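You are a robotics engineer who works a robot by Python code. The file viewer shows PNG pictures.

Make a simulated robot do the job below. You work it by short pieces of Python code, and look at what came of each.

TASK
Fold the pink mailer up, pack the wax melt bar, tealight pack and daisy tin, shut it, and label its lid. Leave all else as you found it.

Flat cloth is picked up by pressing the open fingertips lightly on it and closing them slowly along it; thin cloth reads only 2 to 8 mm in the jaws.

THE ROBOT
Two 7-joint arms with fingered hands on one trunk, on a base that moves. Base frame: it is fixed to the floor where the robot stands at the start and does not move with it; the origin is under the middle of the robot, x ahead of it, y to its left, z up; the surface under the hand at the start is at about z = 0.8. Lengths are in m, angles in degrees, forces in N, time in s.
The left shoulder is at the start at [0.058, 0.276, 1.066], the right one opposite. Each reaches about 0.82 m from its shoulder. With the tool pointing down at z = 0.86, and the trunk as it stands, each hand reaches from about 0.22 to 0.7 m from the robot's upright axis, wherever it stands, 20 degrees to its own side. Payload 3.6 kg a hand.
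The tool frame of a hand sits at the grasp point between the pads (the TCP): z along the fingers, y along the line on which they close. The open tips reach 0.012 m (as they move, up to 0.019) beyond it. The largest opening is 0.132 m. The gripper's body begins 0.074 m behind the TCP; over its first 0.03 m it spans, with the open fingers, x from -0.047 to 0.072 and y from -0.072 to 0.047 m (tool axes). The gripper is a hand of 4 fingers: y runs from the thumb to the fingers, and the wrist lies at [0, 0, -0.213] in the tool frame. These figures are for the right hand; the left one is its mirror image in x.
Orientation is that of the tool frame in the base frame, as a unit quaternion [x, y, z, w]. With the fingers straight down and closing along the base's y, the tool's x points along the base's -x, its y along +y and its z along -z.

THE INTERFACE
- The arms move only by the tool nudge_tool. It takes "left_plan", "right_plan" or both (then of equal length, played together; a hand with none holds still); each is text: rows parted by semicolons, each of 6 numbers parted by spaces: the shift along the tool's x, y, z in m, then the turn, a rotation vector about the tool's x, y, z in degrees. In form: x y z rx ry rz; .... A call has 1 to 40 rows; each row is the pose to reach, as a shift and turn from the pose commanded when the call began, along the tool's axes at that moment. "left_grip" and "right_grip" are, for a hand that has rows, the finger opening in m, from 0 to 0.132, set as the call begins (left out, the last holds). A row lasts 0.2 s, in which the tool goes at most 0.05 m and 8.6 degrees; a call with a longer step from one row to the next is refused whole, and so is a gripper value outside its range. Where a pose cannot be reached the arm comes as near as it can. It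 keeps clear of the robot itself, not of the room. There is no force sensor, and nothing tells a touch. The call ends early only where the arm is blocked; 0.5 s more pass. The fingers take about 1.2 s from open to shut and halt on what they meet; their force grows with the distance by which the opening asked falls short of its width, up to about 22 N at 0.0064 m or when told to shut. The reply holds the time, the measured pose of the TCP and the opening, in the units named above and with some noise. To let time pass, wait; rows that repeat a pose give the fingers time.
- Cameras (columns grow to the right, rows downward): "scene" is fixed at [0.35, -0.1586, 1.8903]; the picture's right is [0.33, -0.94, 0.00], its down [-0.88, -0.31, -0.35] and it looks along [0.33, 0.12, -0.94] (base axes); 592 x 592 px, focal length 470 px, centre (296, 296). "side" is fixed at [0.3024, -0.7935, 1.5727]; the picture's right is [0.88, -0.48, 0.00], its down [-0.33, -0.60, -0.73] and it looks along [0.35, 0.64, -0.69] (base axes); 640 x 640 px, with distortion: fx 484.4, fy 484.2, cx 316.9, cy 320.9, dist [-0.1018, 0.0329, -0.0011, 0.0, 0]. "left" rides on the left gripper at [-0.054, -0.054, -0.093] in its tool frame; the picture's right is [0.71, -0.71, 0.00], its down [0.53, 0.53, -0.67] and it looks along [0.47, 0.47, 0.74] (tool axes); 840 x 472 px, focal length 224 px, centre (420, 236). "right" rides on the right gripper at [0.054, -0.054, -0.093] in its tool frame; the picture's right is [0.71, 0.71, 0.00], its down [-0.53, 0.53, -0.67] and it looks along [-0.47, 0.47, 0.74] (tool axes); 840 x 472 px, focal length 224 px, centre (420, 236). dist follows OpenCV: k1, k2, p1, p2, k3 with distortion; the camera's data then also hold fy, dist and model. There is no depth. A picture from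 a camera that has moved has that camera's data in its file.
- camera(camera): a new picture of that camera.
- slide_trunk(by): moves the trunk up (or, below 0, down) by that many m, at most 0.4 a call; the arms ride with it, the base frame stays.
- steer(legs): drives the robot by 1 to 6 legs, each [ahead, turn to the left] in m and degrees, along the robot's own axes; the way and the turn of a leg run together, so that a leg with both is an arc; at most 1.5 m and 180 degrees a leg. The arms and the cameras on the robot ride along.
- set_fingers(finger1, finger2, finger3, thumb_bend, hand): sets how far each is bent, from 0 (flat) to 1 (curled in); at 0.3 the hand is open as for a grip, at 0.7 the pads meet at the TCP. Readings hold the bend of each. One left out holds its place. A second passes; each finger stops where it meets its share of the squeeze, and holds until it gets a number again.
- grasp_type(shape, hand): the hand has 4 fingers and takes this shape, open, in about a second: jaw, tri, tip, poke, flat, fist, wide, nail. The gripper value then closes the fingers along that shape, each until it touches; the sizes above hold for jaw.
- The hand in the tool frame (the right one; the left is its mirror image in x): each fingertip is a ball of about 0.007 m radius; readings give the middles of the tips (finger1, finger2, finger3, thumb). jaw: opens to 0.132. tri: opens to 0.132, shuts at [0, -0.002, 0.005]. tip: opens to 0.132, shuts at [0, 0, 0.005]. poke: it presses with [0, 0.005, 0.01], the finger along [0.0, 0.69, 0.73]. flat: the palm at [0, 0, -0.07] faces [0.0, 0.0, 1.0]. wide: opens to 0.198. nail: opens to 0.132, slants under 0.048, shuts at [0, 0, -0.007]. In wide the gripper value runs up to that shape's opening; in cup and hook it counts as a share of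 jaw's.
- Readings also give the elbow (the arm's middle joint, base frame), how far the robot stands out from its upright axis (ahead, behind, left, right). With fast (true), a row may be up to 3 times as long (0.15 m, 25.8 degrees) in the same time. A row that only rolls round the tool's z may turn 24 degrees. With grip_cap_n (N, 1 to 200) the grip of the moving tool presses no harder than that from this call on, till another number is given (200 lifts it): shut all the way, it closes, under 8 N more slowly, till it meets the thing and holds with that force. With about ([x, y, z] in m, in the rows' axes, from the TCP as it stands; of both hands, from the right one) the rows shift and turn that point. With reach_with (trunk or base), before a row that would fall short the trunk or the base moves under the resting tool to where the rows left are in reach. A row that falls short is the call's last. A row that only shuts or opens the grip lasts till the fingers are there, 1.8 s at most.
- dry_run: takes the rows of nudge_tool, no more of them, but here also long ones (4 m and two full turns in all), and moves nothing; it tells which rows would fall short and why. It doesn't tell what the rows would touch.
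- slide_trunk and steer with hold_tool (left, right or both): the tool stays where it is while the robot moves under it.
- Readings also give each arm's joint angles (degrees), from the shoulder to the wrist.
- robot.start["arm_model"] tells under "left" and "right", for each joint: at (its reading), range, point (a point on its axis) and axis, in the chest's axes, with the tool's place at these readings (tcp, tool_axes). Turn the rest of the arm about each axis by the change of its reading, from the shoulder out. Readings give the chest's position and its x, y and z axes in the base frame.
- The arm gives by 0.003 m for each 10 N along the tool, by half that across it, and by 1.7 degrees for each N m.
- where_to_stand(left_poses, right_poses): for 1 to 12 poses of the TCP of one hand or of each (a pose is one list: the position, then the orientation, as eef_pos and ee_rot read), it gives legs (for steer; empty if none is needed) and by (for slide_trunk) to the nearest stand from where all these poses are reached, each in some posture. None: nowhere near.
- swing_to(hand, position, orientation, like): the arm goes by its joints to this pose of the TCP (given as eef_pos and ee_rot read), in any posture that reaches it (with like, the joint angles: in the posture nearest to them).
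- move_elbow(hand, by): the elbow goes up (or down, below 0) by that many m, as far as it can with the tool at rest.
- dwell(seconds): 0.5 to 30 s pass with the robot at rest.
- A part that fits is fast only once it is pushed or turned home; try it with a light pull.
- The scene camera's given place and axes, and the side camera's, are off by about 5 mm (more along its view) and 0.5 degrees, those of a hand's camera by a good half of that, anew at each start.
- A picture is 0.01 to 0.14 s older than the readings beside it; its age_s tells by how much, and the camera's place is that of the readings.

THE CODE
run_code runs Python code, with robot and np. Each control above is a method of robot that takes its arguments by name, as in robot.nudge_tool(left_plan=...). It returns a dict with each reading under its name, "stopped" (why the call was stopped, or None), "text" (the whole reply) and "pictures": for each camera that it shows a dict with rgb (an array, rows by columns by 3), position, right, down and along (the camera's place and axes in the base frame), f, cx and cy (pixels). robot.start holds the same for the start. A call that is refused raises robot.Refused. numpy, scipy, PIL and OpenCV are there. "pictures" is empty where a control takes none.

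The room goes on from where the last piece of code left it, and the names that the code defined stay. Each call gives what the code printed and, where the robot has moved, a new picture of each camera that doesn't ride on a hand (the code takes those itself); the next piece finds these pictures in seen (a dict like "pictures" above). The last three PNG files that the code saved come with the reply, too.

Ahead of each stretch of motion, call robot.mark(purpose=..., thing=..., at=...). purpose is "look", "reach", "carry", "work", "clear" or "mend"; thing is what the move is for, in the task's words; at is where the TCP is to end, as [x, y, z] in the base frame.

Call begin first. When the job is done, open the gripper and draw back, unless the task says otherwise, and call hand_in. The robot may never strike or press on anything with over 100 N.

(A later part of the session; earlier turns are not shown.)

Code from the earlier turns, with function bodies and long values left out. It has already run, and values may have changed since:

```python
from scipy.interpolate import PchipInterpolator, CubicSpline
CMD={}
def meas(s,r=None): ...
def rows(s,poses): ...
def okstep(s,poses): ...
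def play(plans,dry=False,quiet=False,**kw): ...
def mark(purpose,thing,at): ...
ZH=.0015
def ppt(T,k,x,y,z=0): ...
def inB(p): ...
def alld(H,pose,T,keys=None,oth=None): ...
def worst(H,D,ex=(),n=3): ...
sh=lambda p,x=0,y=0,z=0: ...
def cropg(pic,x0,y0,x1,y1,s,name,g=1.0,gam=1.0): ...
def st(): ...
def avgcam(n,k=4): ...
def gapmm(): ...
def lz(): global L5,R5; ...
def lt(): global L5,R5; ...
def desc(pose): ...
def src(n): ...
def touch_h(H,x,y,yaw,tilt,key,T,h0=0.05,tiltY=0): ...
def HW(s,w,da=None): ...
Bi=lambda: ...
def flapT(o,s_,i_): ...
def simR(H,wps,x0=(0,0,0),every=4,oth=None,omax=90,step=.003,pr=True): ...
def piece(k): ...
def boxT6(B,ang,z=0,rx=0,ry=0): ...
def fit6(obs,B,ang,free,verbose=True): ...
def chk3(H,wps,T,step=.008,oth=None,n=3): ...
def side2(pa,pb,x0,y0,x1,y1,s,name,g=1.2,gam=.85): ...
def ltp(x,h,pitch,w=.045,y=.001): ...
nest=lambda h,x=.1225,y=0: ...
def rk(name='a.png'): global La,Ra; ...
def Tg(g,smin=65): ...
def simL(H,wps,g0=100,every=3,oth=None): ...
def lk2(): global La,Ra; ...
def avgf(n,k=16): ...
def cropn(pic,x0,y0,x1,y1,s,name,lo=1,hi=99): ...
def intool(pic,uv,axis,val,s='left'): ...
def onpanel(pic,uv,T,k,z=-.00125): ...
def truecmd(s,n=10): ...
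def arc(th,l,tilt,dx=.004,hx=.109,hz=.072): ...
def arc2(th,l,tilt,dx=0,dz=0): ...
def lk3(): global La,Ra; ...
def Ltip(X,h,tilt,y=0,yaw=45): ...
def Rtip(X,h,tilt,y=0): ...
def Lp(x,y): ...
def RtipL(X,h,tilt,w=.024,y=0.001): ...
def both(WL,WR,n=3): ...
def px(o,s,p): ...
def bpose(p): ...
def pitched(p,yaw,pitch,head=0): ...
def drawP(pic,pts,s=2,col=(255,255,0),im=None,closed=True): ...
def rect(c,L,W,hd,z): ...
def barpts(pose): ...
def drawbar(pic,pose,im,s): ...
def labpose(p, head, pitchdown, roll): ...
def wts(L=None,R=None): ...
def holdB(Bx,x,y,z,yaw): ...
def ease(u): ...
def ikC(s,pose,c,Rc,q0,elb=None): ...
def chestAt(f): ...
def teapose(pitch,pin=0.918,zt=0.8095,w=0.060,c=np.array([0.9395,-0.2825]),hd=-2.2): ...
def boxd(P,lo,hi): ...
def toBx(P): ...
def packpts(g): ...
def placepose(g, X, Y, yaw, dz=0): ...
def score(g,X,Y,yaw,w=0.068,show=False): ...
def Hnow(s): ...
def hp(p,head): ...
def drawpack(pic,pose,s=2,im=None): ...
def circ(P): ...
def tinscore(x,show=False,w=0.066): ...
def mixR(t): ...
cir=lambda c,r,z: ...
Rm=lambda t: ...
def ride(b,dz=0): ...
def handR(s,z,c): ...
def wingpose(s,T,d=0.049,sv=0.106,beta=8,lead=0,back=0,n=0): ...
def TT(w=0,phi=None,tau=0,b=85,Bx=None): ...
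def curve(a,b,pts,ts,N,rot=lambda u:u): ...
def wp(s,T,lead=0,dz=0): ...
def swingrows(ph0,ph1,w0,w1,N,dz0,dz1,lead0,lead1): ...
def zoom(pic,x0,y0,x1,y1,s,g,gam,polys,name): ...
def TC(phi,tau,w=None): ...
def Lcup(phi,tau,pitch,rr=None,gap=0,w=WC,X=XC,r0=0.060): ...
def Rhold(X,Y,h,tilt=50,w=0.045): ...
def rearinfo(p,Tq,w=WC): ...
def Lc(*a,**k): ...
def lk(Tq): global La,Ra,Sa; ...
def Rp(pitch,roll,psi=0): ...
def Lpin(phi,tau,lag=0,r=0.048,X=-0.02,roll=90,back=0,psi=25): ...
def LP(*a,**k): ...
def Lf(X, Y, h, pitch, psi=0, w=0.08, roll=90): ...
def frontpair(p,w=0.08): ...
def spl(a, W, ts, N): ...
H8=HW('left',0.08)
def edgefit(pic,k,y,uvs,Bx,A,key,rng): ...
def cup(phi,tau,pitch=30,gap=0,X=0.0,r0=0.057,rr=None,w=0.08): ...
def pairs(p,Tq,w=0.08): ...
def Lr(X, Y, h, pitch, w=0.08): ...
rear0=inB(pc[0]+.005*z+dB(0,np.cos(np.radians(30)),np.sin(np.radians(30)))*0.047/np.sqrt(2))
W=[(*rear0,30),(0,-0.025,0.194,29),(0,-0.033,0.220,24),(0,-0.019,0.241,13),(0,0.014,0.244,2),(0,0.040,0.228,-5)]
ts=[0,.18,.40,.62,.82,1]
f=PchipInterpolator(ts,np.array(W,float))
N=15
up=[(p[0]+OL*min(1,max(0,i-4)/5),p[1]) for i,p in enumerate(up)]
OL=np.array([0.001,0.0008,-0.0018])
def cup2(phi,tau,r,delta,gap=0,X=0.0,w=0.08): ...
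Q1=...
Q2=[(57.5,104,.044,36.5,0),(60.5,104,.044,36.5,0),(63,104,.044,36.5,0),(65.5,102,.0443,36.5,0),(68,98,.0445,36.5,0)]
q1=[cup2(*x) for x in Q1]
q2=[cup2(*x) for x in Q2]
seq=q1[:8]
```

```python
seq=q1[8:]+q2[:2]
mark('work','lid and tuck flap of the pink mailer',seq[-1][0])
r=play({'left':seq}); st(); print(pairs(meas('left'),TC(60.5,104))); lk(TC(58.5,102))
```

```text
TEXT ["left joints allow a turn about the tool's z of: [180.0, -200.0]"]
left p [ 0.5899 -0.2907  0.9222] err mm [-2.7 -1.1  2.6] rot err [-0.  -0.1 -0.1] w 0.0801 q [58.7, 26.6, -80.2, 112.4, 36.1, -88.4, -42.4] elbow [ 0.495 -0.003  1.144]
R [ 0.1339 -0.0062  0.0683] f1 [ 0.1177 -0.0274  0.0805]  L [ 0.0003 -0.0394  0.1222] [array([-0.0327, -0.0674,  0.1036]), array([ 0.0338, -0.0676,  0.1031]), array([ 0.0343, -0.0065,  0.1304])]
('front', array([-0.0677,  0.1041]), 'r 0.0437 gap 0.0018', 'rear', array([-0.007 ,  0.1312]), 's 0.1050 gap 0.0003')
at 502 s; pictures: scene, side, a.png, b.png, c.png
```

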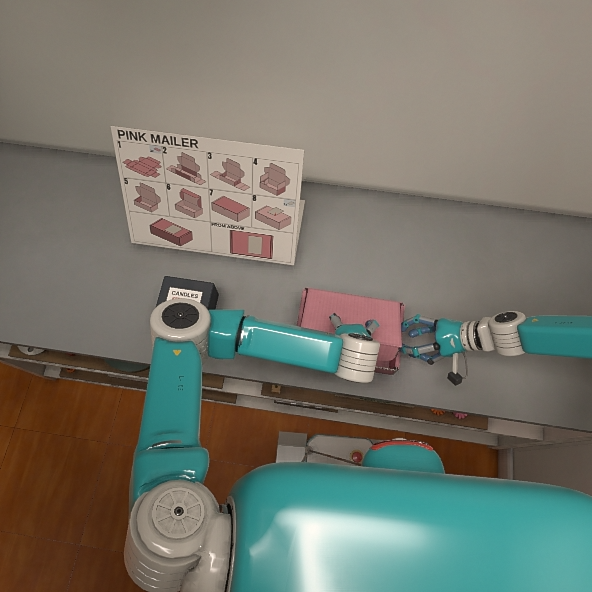

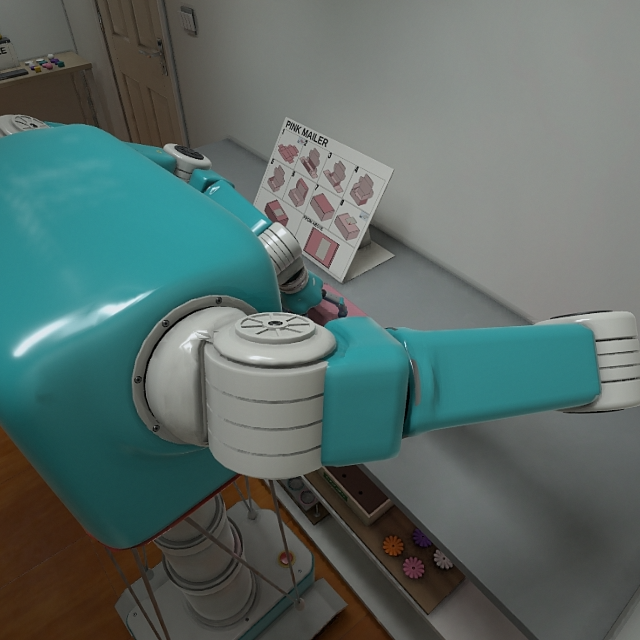

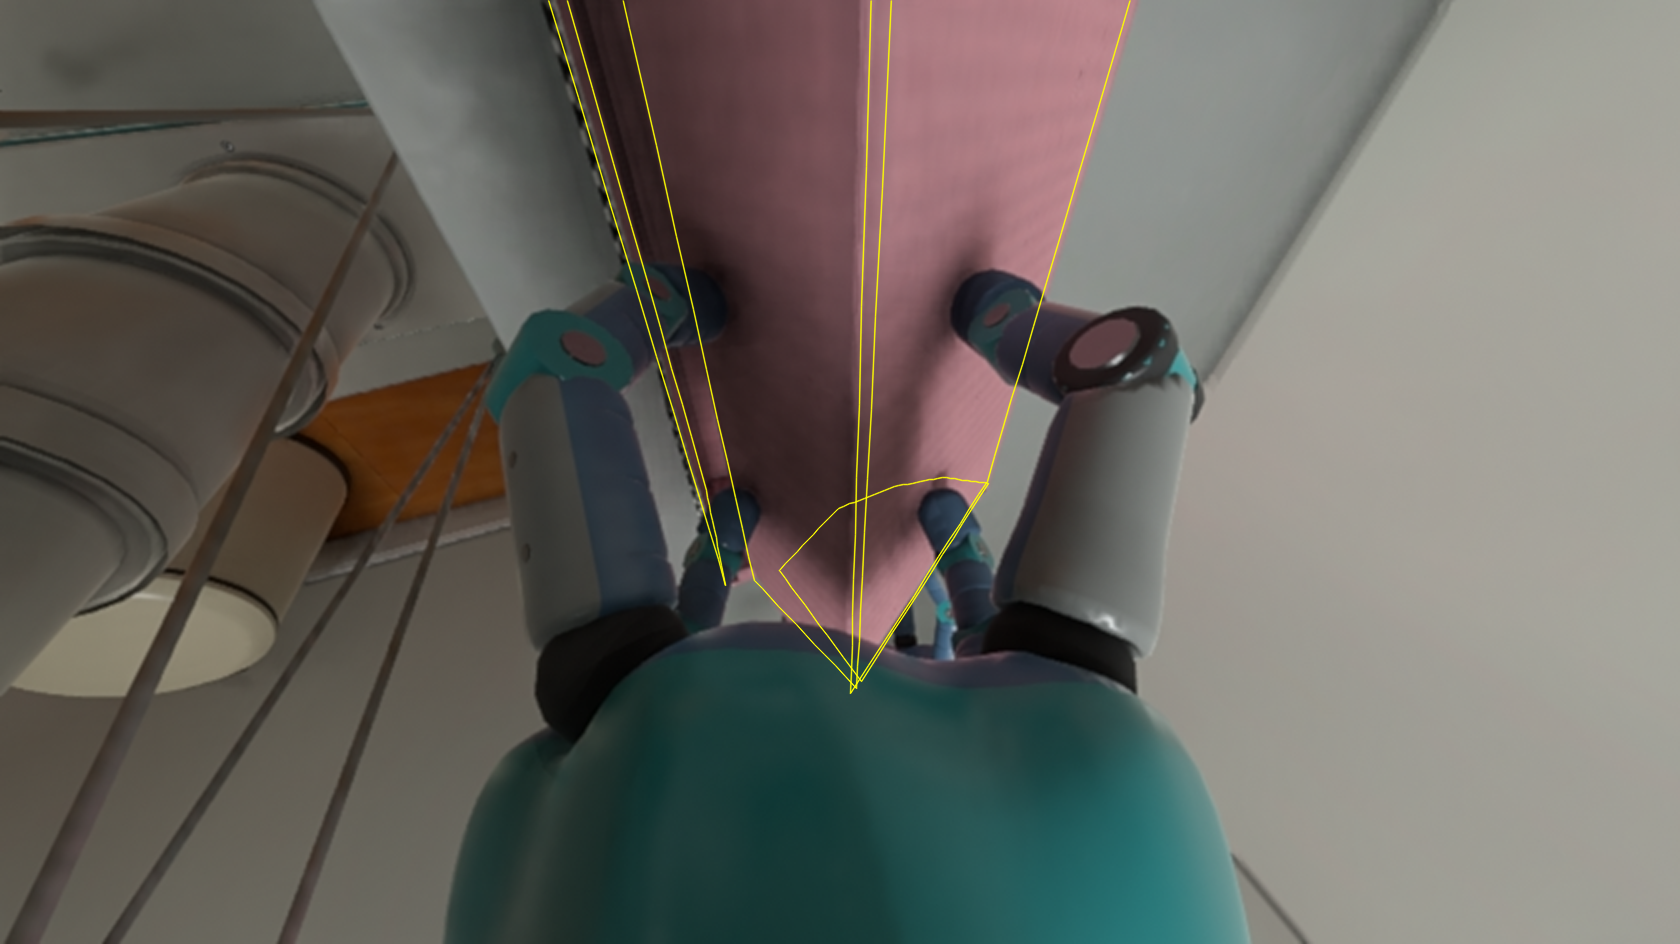

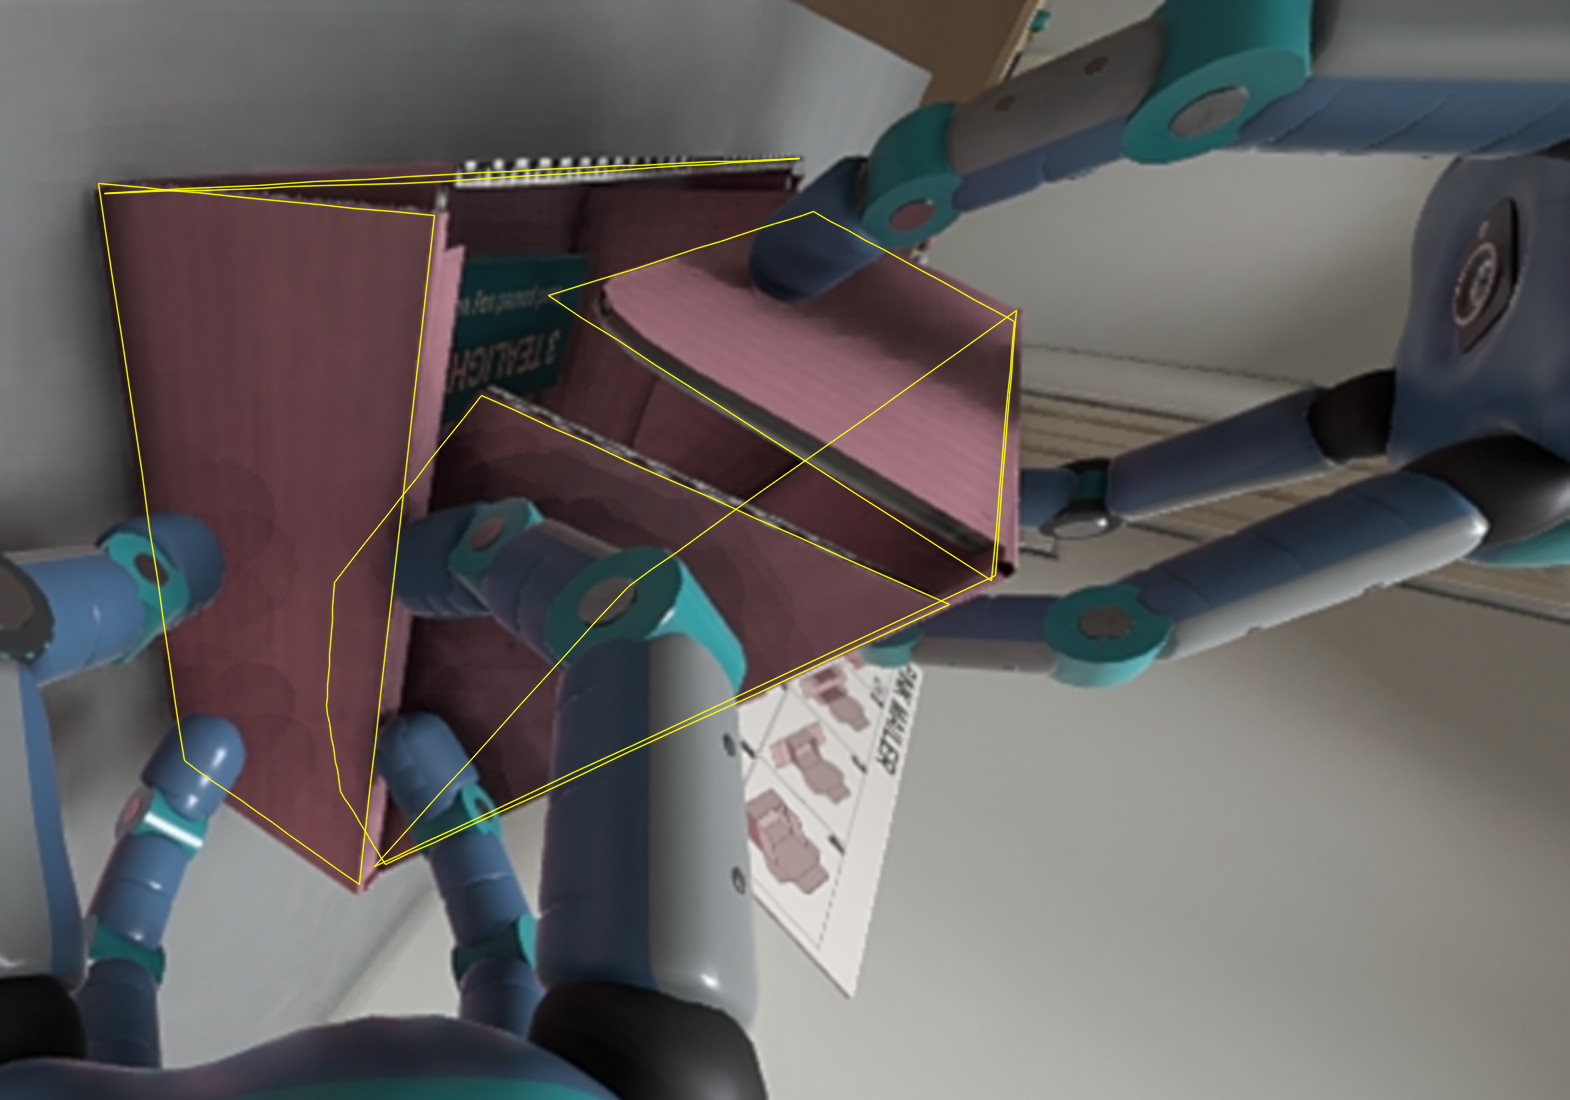

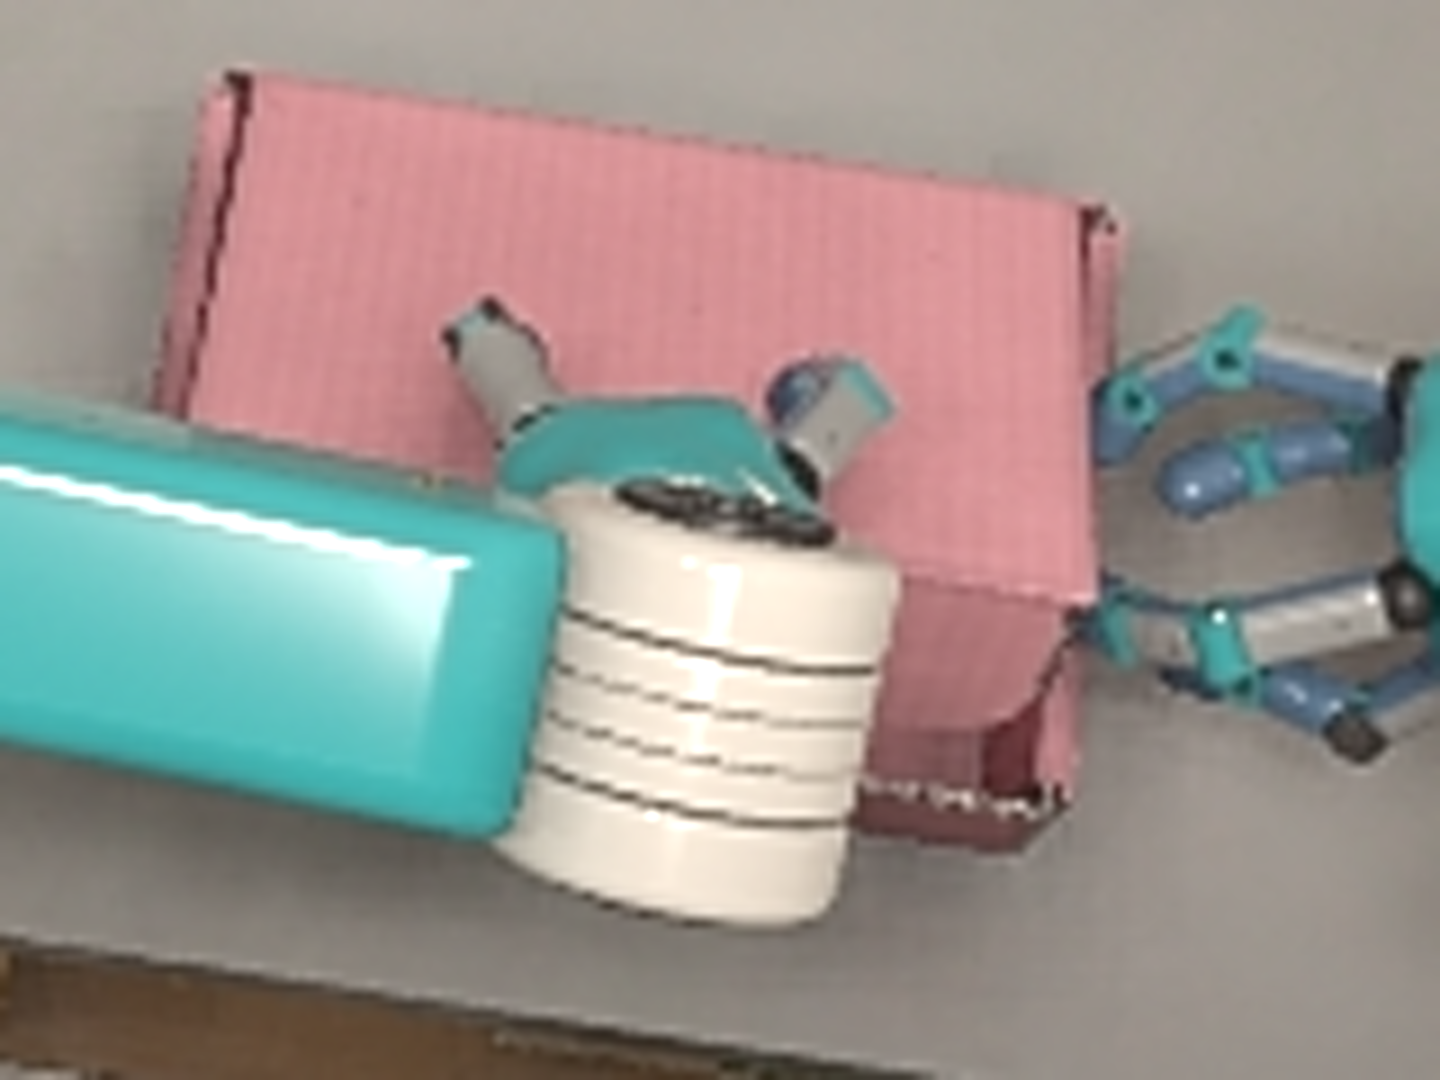

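```python
def lidp(phi,s,pitch,gap=0,X=0.0):
    P=inB(ppt(TC(phi,95),'lid',X,0.144686+s,-(ZH+0.0068+gap))); p=Lr(*P,pitch); return (p[0]+OL,p[1])
q3=[cup2(63,104,.044,36.5),cup2(65.5,103,.044,36.5),cup2(68,100.5,.044,37),lidp(70.5,.1065,31),lidp(73,.1075,27)]
q4=[lidp(76,.108,21),lidp(79.5,.109,15),lidp(83,.1095,9),lidp(86,.110,4),lidp(88.5,.1105,1),lidp(90,.111,0)]
for ph,ta,p in zip([63,65.5,68,70.5,73,76,79.5,83,86,88.5,90],[104,103,100.5,95,92,91,90,90,90,90,90],q3+q4):
    q=(p[0]-OL,p[1]); Tq=TC(ph,ta); print(ph,*pairs(q,Tq),worst(H8,alld(H8,q,Tq,keys=['f'],oth=(Hnow('right'),meas('right'))),n=2))
assert okstep('left',q3+q4)
mark('work','lid and tuck flap of the pink mailer',q3[-1][0])
r=play({'left':q3}); st(); print(pairs(meas('left'),TC(73,92))); lk(TC(71.5,92))
```

```text
63 front [-0.0672  0.0969] r 0.0440 gap 0.0000 rear [-0.0078  0.1266] s 0.1031 gap 0.0004 [(19, 'f1tip', 'f'), (79, 'f2m', 'other')]
65.5 front [-0.0689  0.0907] r 0.0440 gap -0.0000 rear [-0.0108  0.123 ] s 0.1038 gap 0.0004 [(13, 'f1tip', 'f'), (80, 'f2m', 'other')]
68 front [-0.0714  0.0849] r 0.0440 gap -0.0000 rear [-0.0144  0.1191] s 0.1053 gap 0.0000 [(6, 'f1tip', 'f'), (78, 'f1tip', 'table')]
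70.5 front [-0.0745  0.0811] r 0.0425 gap -0.0010 rear [-0.0175  0.1154] s 0.1065 gap 0.0000 [(2, 'f2tip', 'f'), (74, 'f1tip', 'table')]
73 front [-0.0795  0.0812] r 0.0375 gap 0.0031 rear [-0.0203  0.1114] s 0.1075 gap 0.0000 [(1, 'f1tip', 'f'), (74, 'f1tip', 'table')]
76 front [-0.0847  0.0823] r 0.0295 gap 0.0095 rear [-0.0227  0.1062] s 0.1080 gap -0.0000 [(3, 'f1tip', 'f'), (73, 'f3m', 'other')]
79.5 front [-0.0898  0.0828] r 0.0203 gap 0.0155 rear [-0.0256  0.1   ] s 0.1090 gap -0.0000 [(7, 'f1tip', 'f'), (71, 'f3m', 'other')]
83 front [-0.0932  0.0832] r 0.0100 gap 0.0199 rear [-0.0276  0.0936] s 0.1095 gap -0.0000 [(10, 'f1tip', 'f'), (68, 'f3m', 'other')]
86 front [-0.0954  0.0833] r 0.0010 gap 0.0223 rear [-0.0291  0.0879] s 0.1100 gap 0.0000 [(11, 'f1tip', 'f'), (66, 'f3m', 'other')]
88.5 front [-0.0966  0.082 ] r -0.0054 gap 0.0234 rear [-0.0301  0.0832] s 0.1105 gap -0.0000 [(12, 'f1tip', 'f'), (65, 'f3m', 'other')]
90 front [-0.0974  0.0803] r -0.0083 gap 0.0240 rear [-0.0309  0.0803] s 0.1110 gap 0.0000 [(12, 'f2tip', 'f'), (65, 'f3m', 'other')]
TEXT ["left joints allow a turn about the tool's z of: [180.0, -200.0]"]
left p [ 0.5784 -0.2896  0.9018] err mm [ 0.3 -0.1  2.9] rot err [-0.1 -0.3 -0. ] w 0.0789 q [56.2, 25.8, -84.1, 113.5, 28.6, -88.5, -38.9] elbow [ 0.482 -0.003  1.13 ]
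R [ 0.134  -0.0061  0.0683] f1 [ 0.1178 -0.0273  0.0806]  L [-0.0007 -0.0509  0.1018] [array([-0.0332, -0.0768,  0.0825]), array([ 0.03  , -0.0771,  0.0832]), array([ 0.0319, -0.0183,  0.1125])]
('front', array([-0.0781,  0.0821]), 'r 0.0362 gap 0.0021', 'rear', array([-0.0191,  0.1126]), 's 0.1067 gap 0.0016')
at 503 s; pictures: scene, side, a.png, b.png, c.png
```

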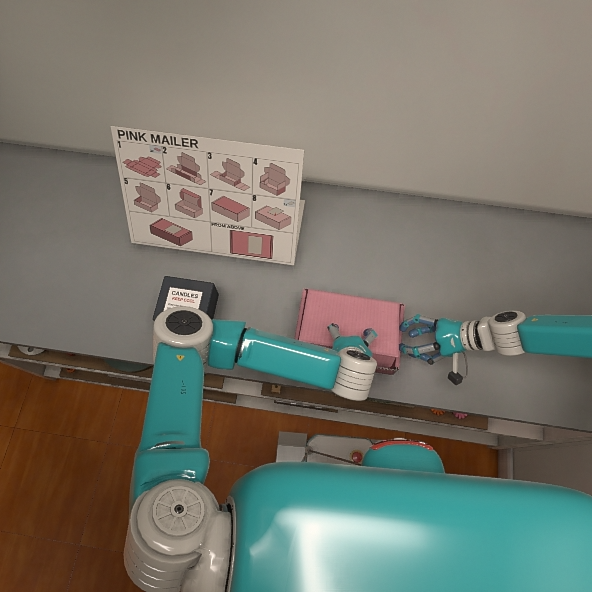

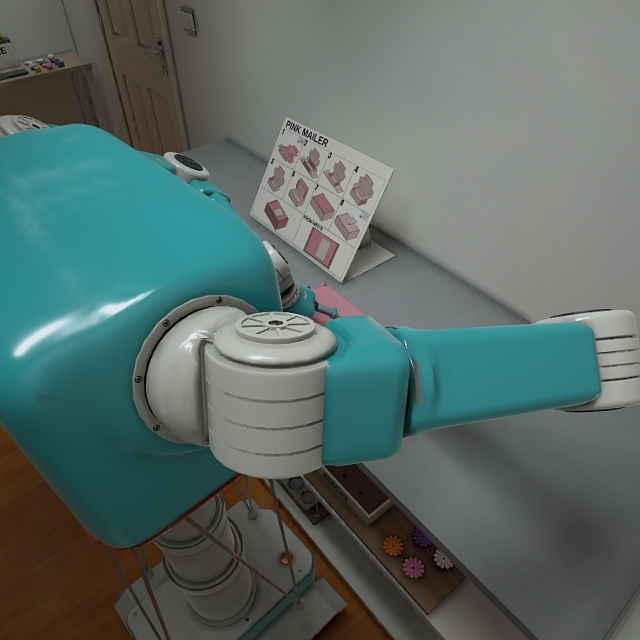

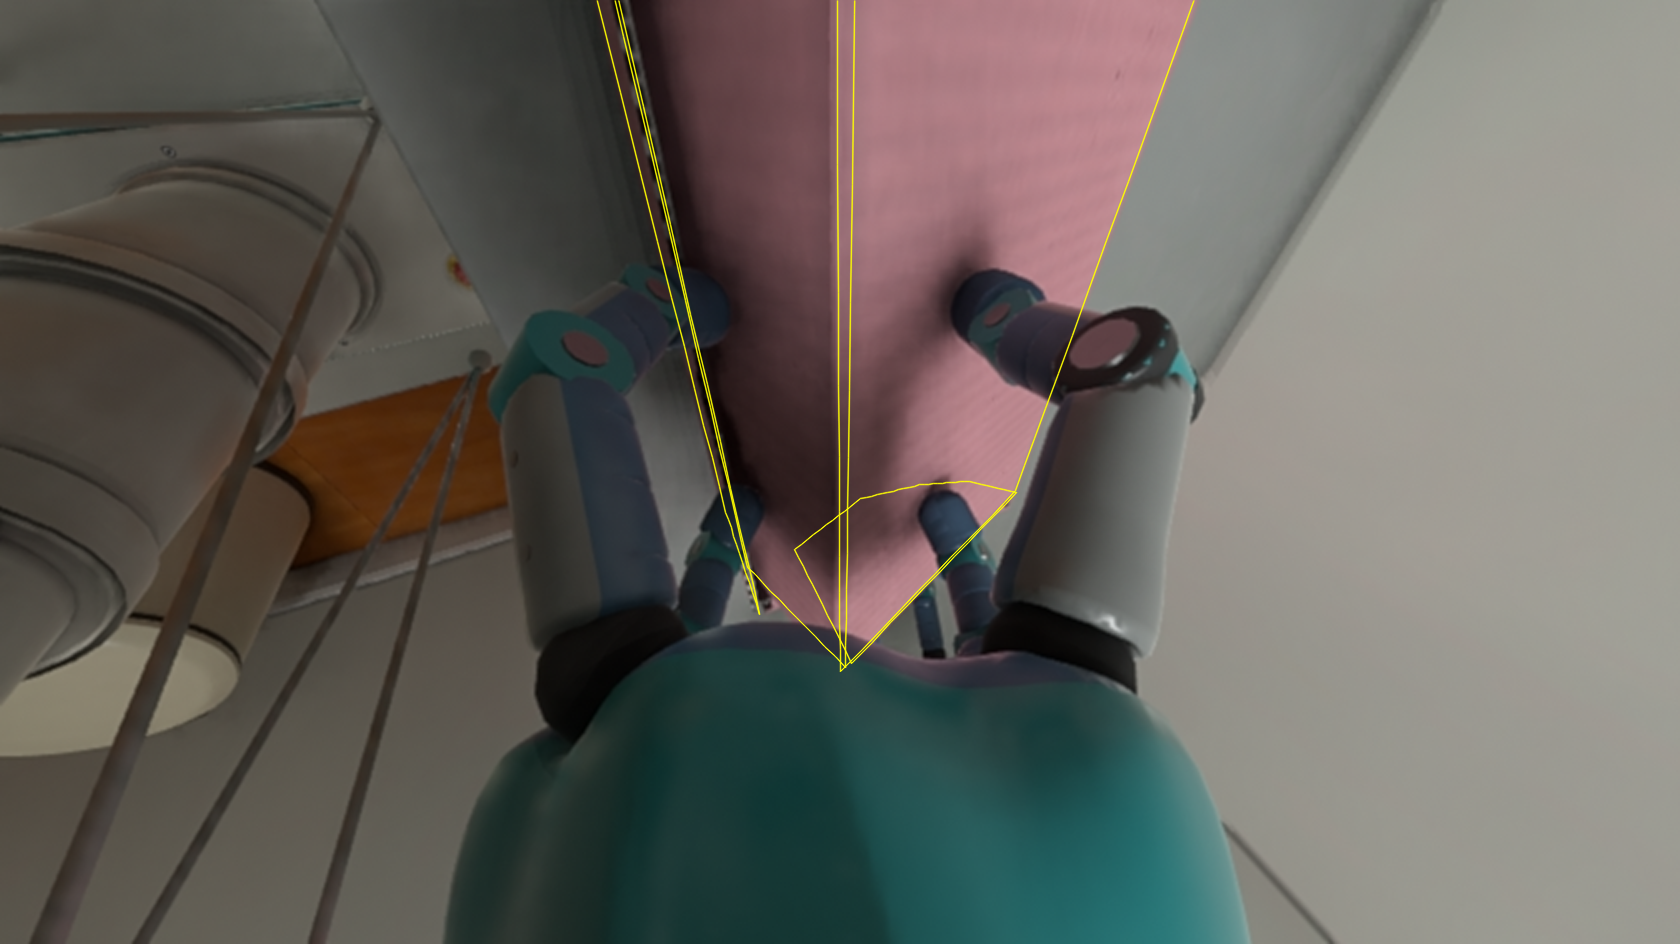

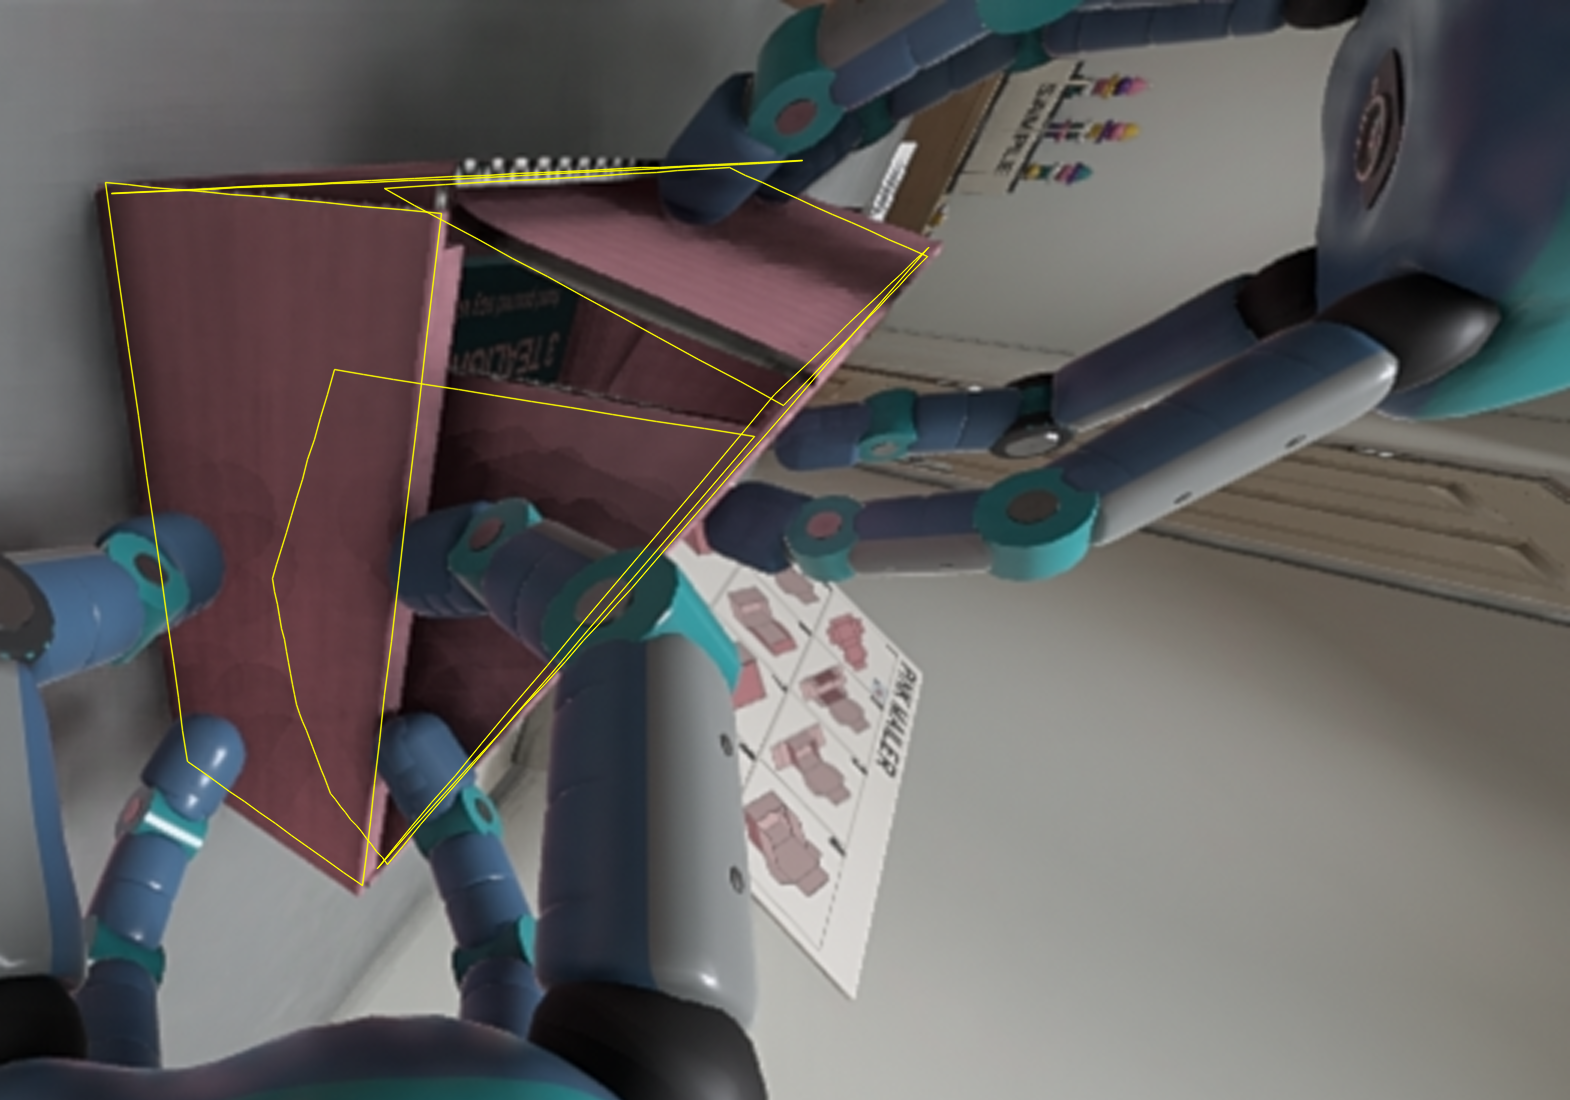

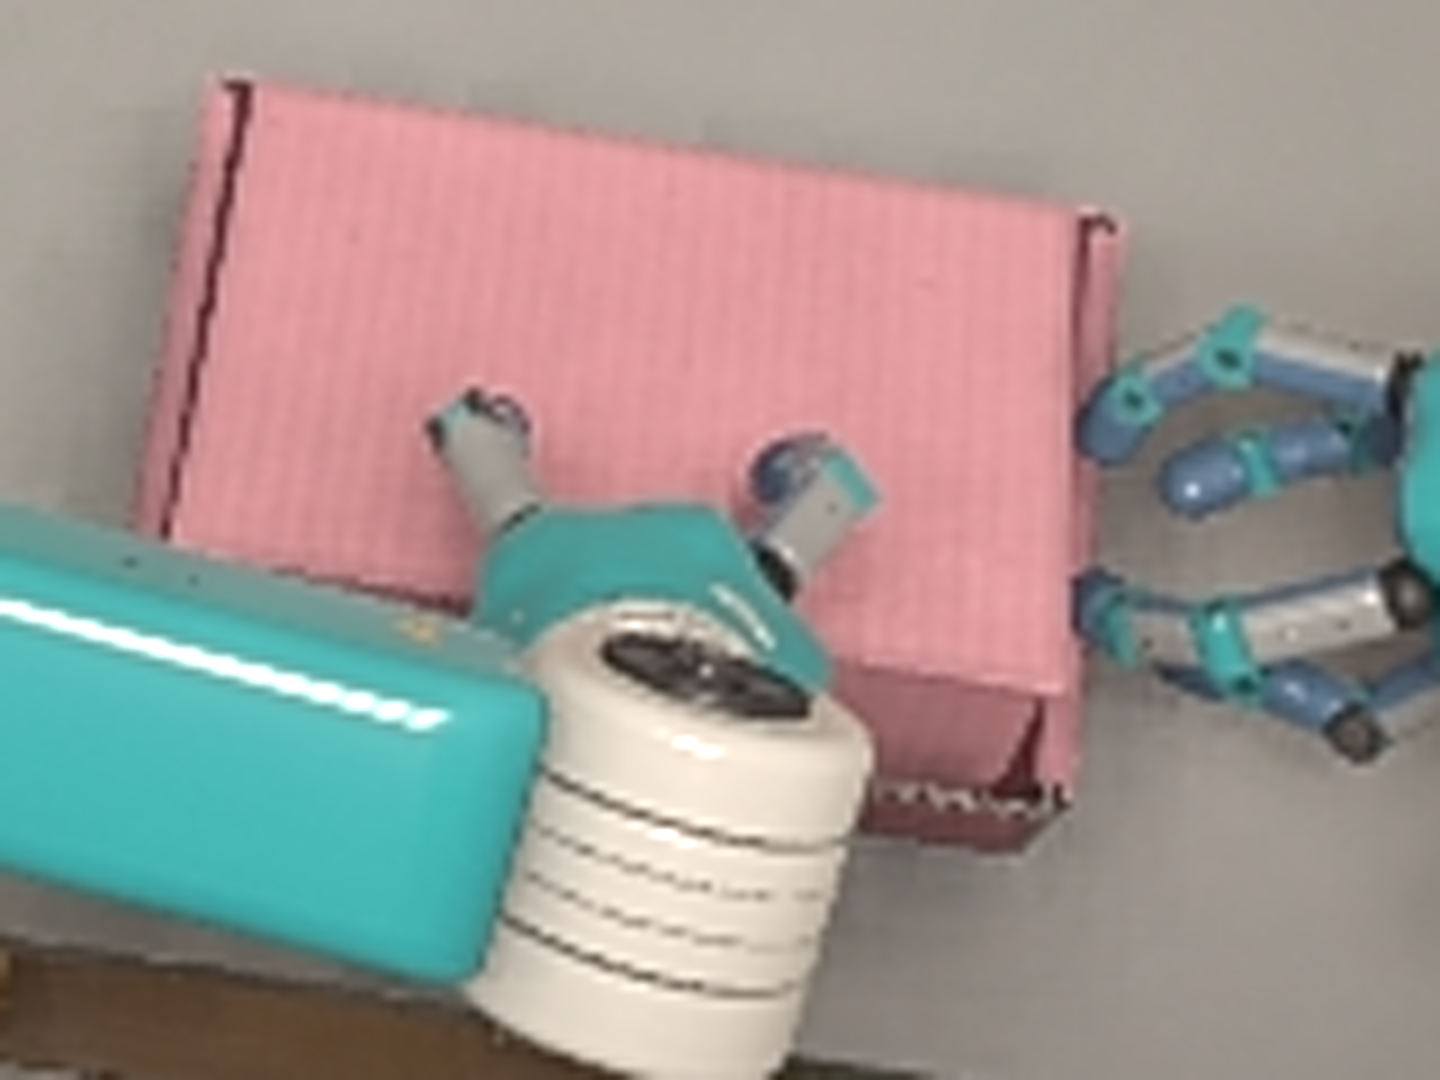

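```python
q4=[lidp(75.5,.108,20.5),lidp(78.5,.109,14.5),lidp(82,.1095,9),lidp(85,.110,4),lidp(87.5,.1105,1),lidp(89.5,.111,0)]
assert okstep('left',q4)
mark('work','lid of the pink mailer',q4[-1][0])
r=play({'left':q4}); st(); print(pairs(meas('left'),TC(89.5,90))); lk(TC(88.5,85))
```

```text
TEXT ["left joints allow a turn about the tool's z of: [120.0, -260.0]"]
left p [ 0.565  -0.2914  0.8873] err mm [-1.3 -2.1  2.8] rot err [-0.1  0.1  0.1] w 0.0798 q [57.3, 24.0, -75.2, 98.5, 60.3, -86.1, -55.7] elbow [ 0.487 -0.013  1.137]
R [ 0.1341 -0.0061  0.0683] f1 [ 0.1179 -0.0272  0.0806]  L [ 0.0013 -0.0643  0.0873] [array([-0.0315, -0.0971,  0.0821]), array([ 0.0344, -0.0977,  0.0828]), array([ 0.0329, -0.0329,  0.0821])]
('front', array([-0.0976,  0.0823]), 'r -0.0088 gap 0.0243', 'rear', array([-0.0311,  0.0823]), 's 0.1113 gap 0.0010')
at 505 s; pictures: scene, side, a.png, b.png, c.png
```

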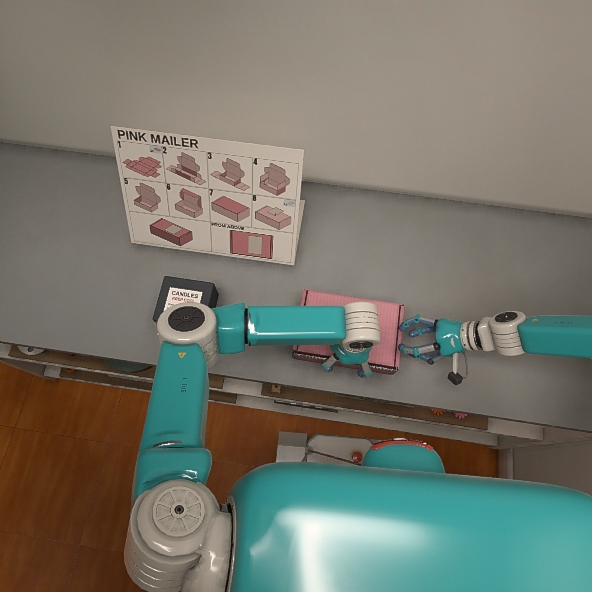

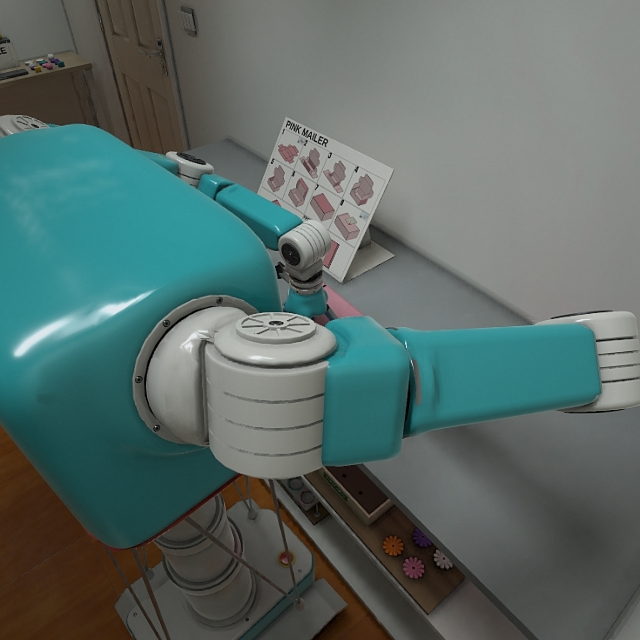

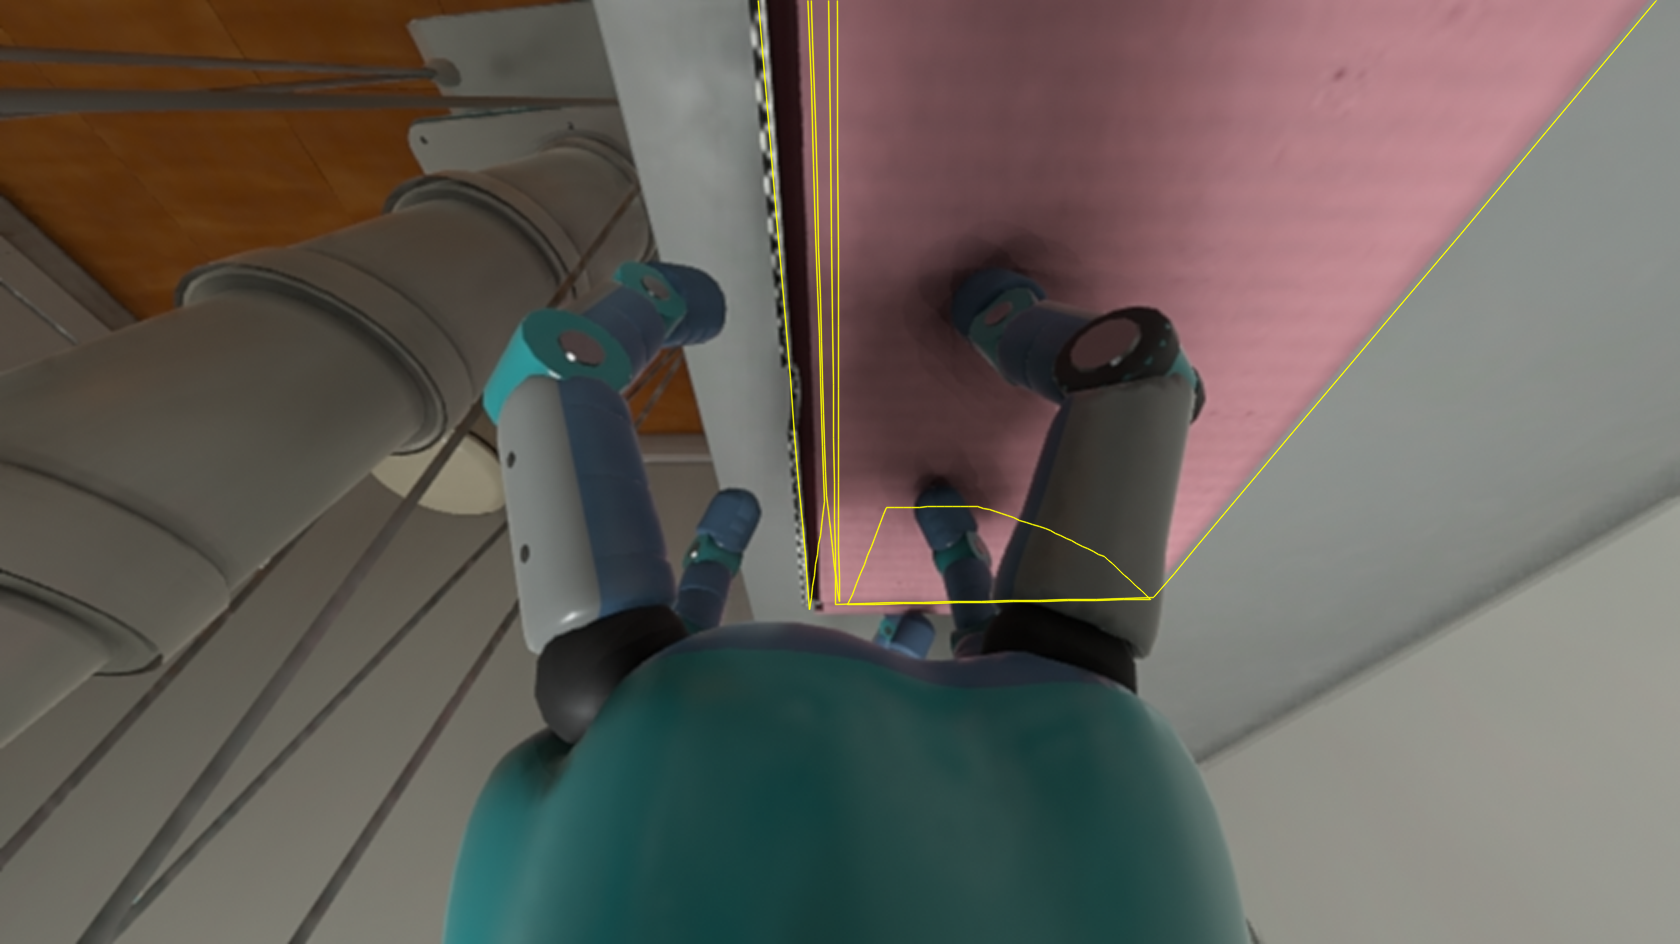

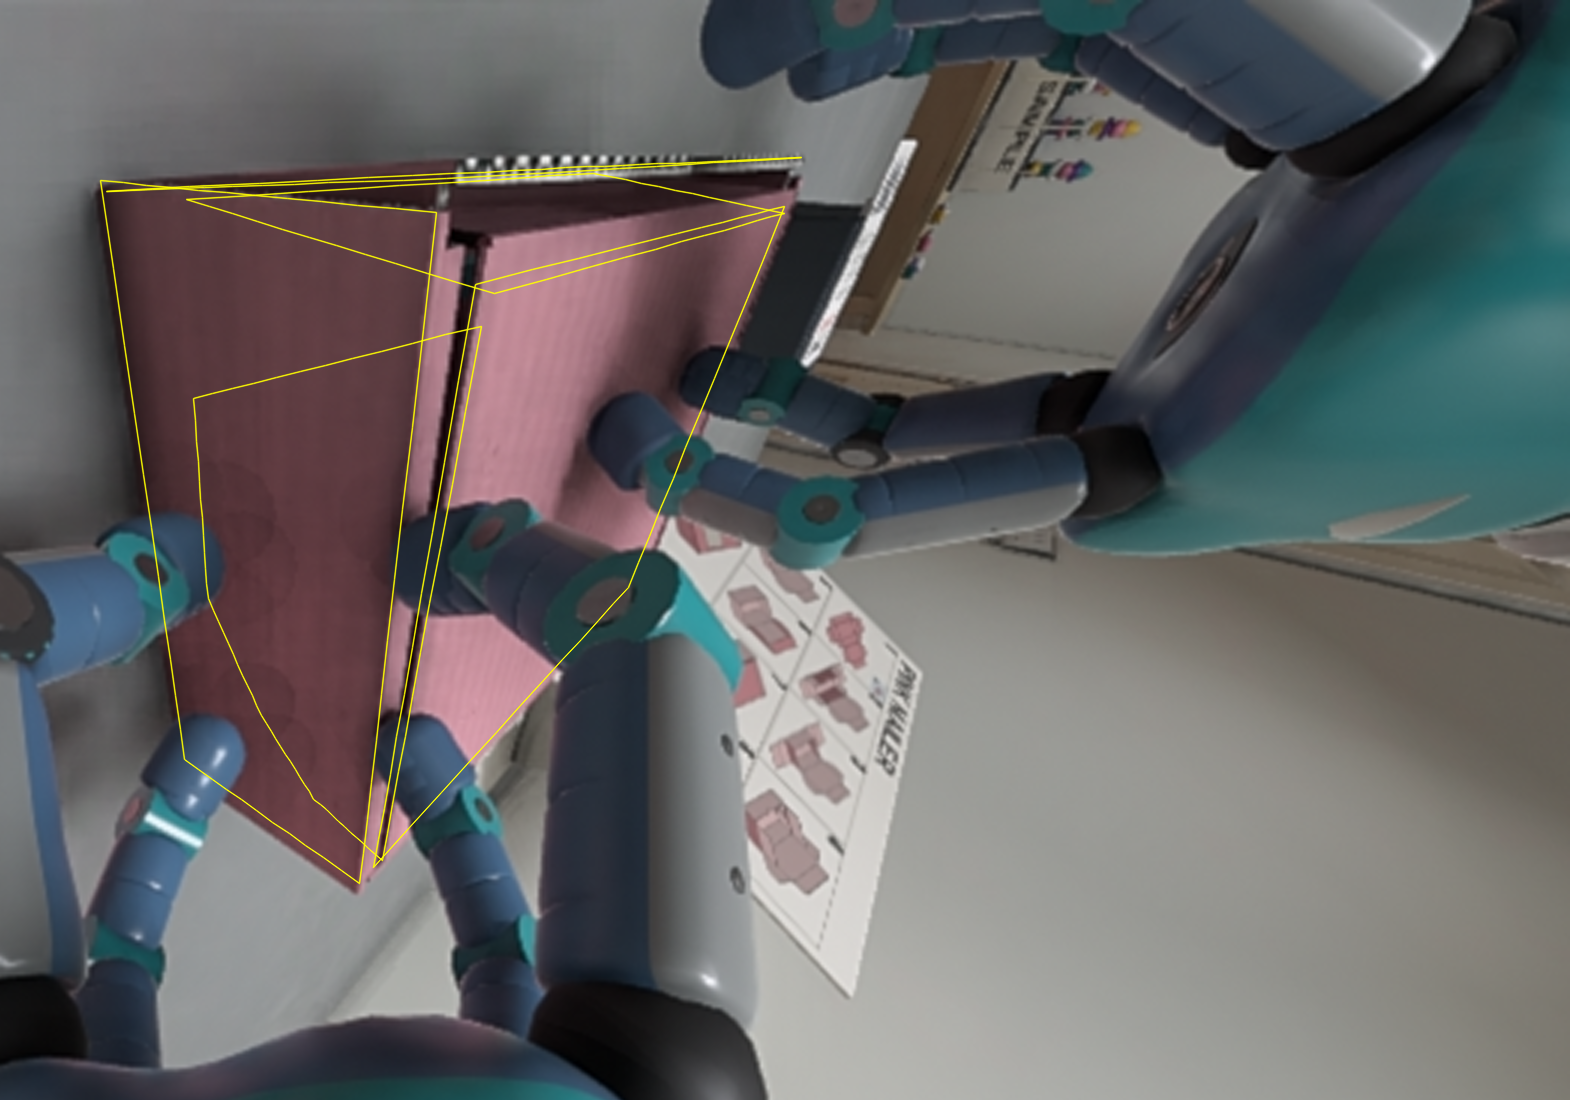

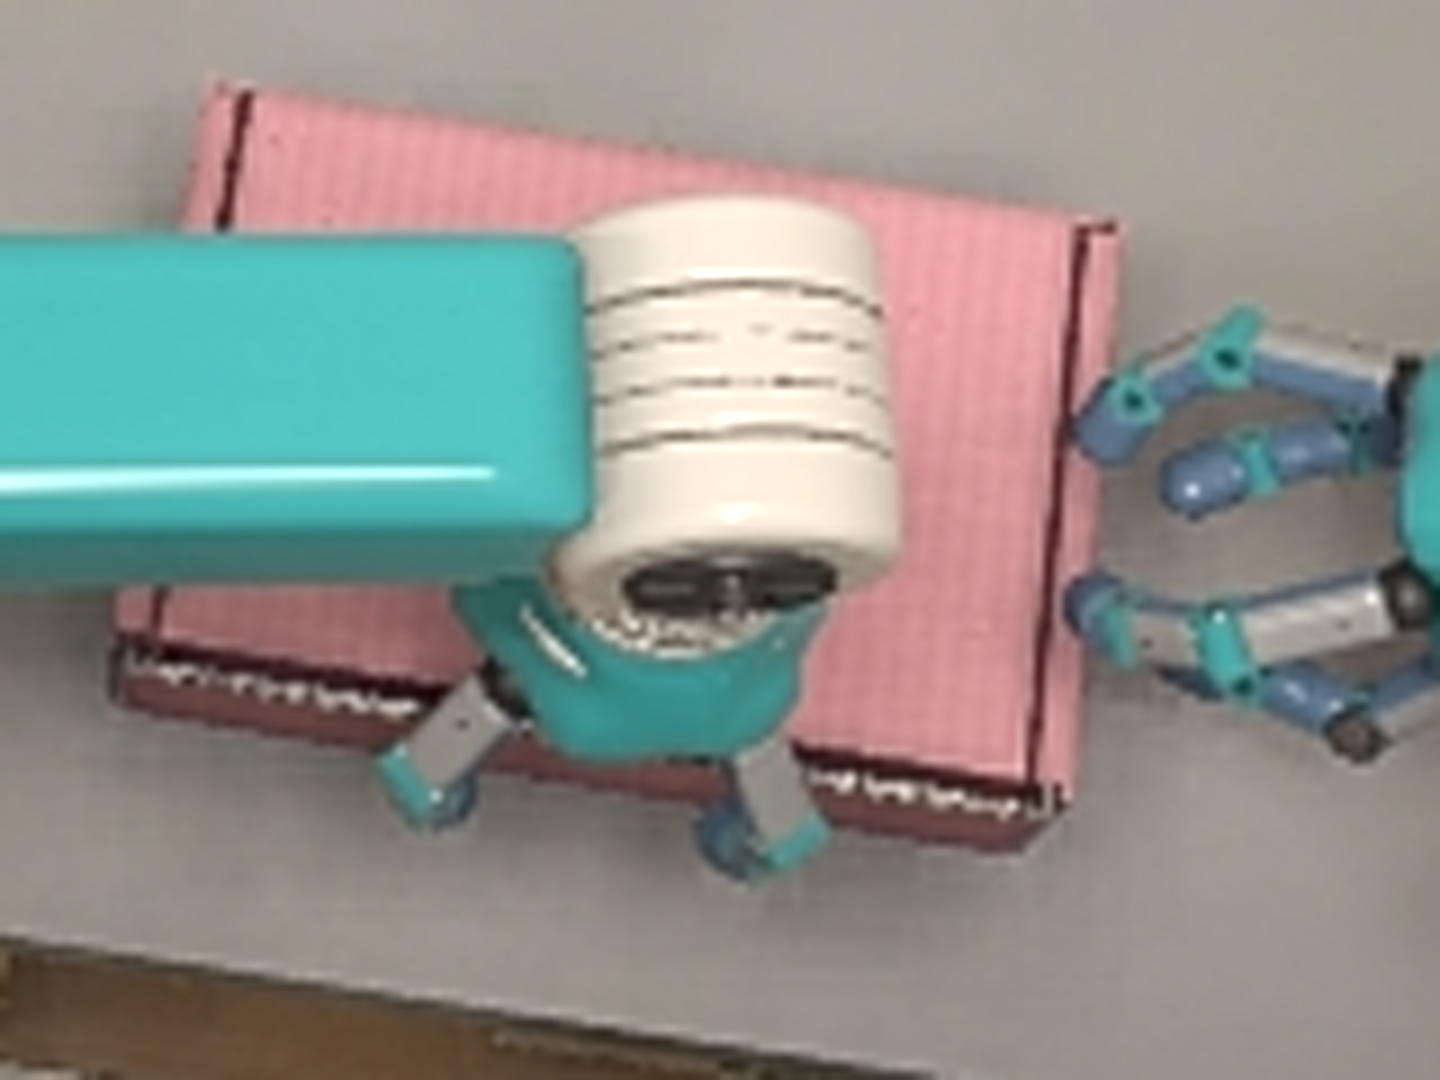

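```python
p0=CMD['left']; seq=[sh(p0,z=-0.003),sh(p0,z=-0.006)]
mark('work','lid of the pink mailer',seq[-1][0])
r=play({'left':seq}); st(); print(pairs(meas('left'),TC(90,90)))
Ra=avgcam('right',3); cropg(Ra,320,30,620,320,5,'a.png',1.3,.75); La=avgcam('left',3); cropg(La,300,0,700,330,4,'b.png',1.2,.8)
```

```text
TEXT ["left joints allow a turn about the tool's z of: [120.0, -270.0]"]
left p [ 0.5644 -0.2894  0.8821] err mm [-1.8 -0.1  3.6] rot err [-0.1 -0.2 -0.2] w 0.0794 q [56.9, 24.0, -75.7, 98.1, 59.5, -85.5, -55.9] elbow [ 0.489 -0.012  1.136]
R [ 0.1343 -0.0062  0.0684] f1 [ 0.118  -0.0273  0.0807]  L [-0.0007 -0.0649  0.0821] [array([-0.0337, -0.0975,  0.0767]), array([ 0.0323, -0.0984,  0.0774]), array([ 0.031 , -0.0336,  0.0771])]
('front', array([-0.0981,  0.077 ]), 'r -0.0050 gap 0.0247', 'rear', array([-0.0316,  0.0772]), 's 0.1117 gap -0.0031')
at 506 s; pictures: scene, side, a.png, b.png
```

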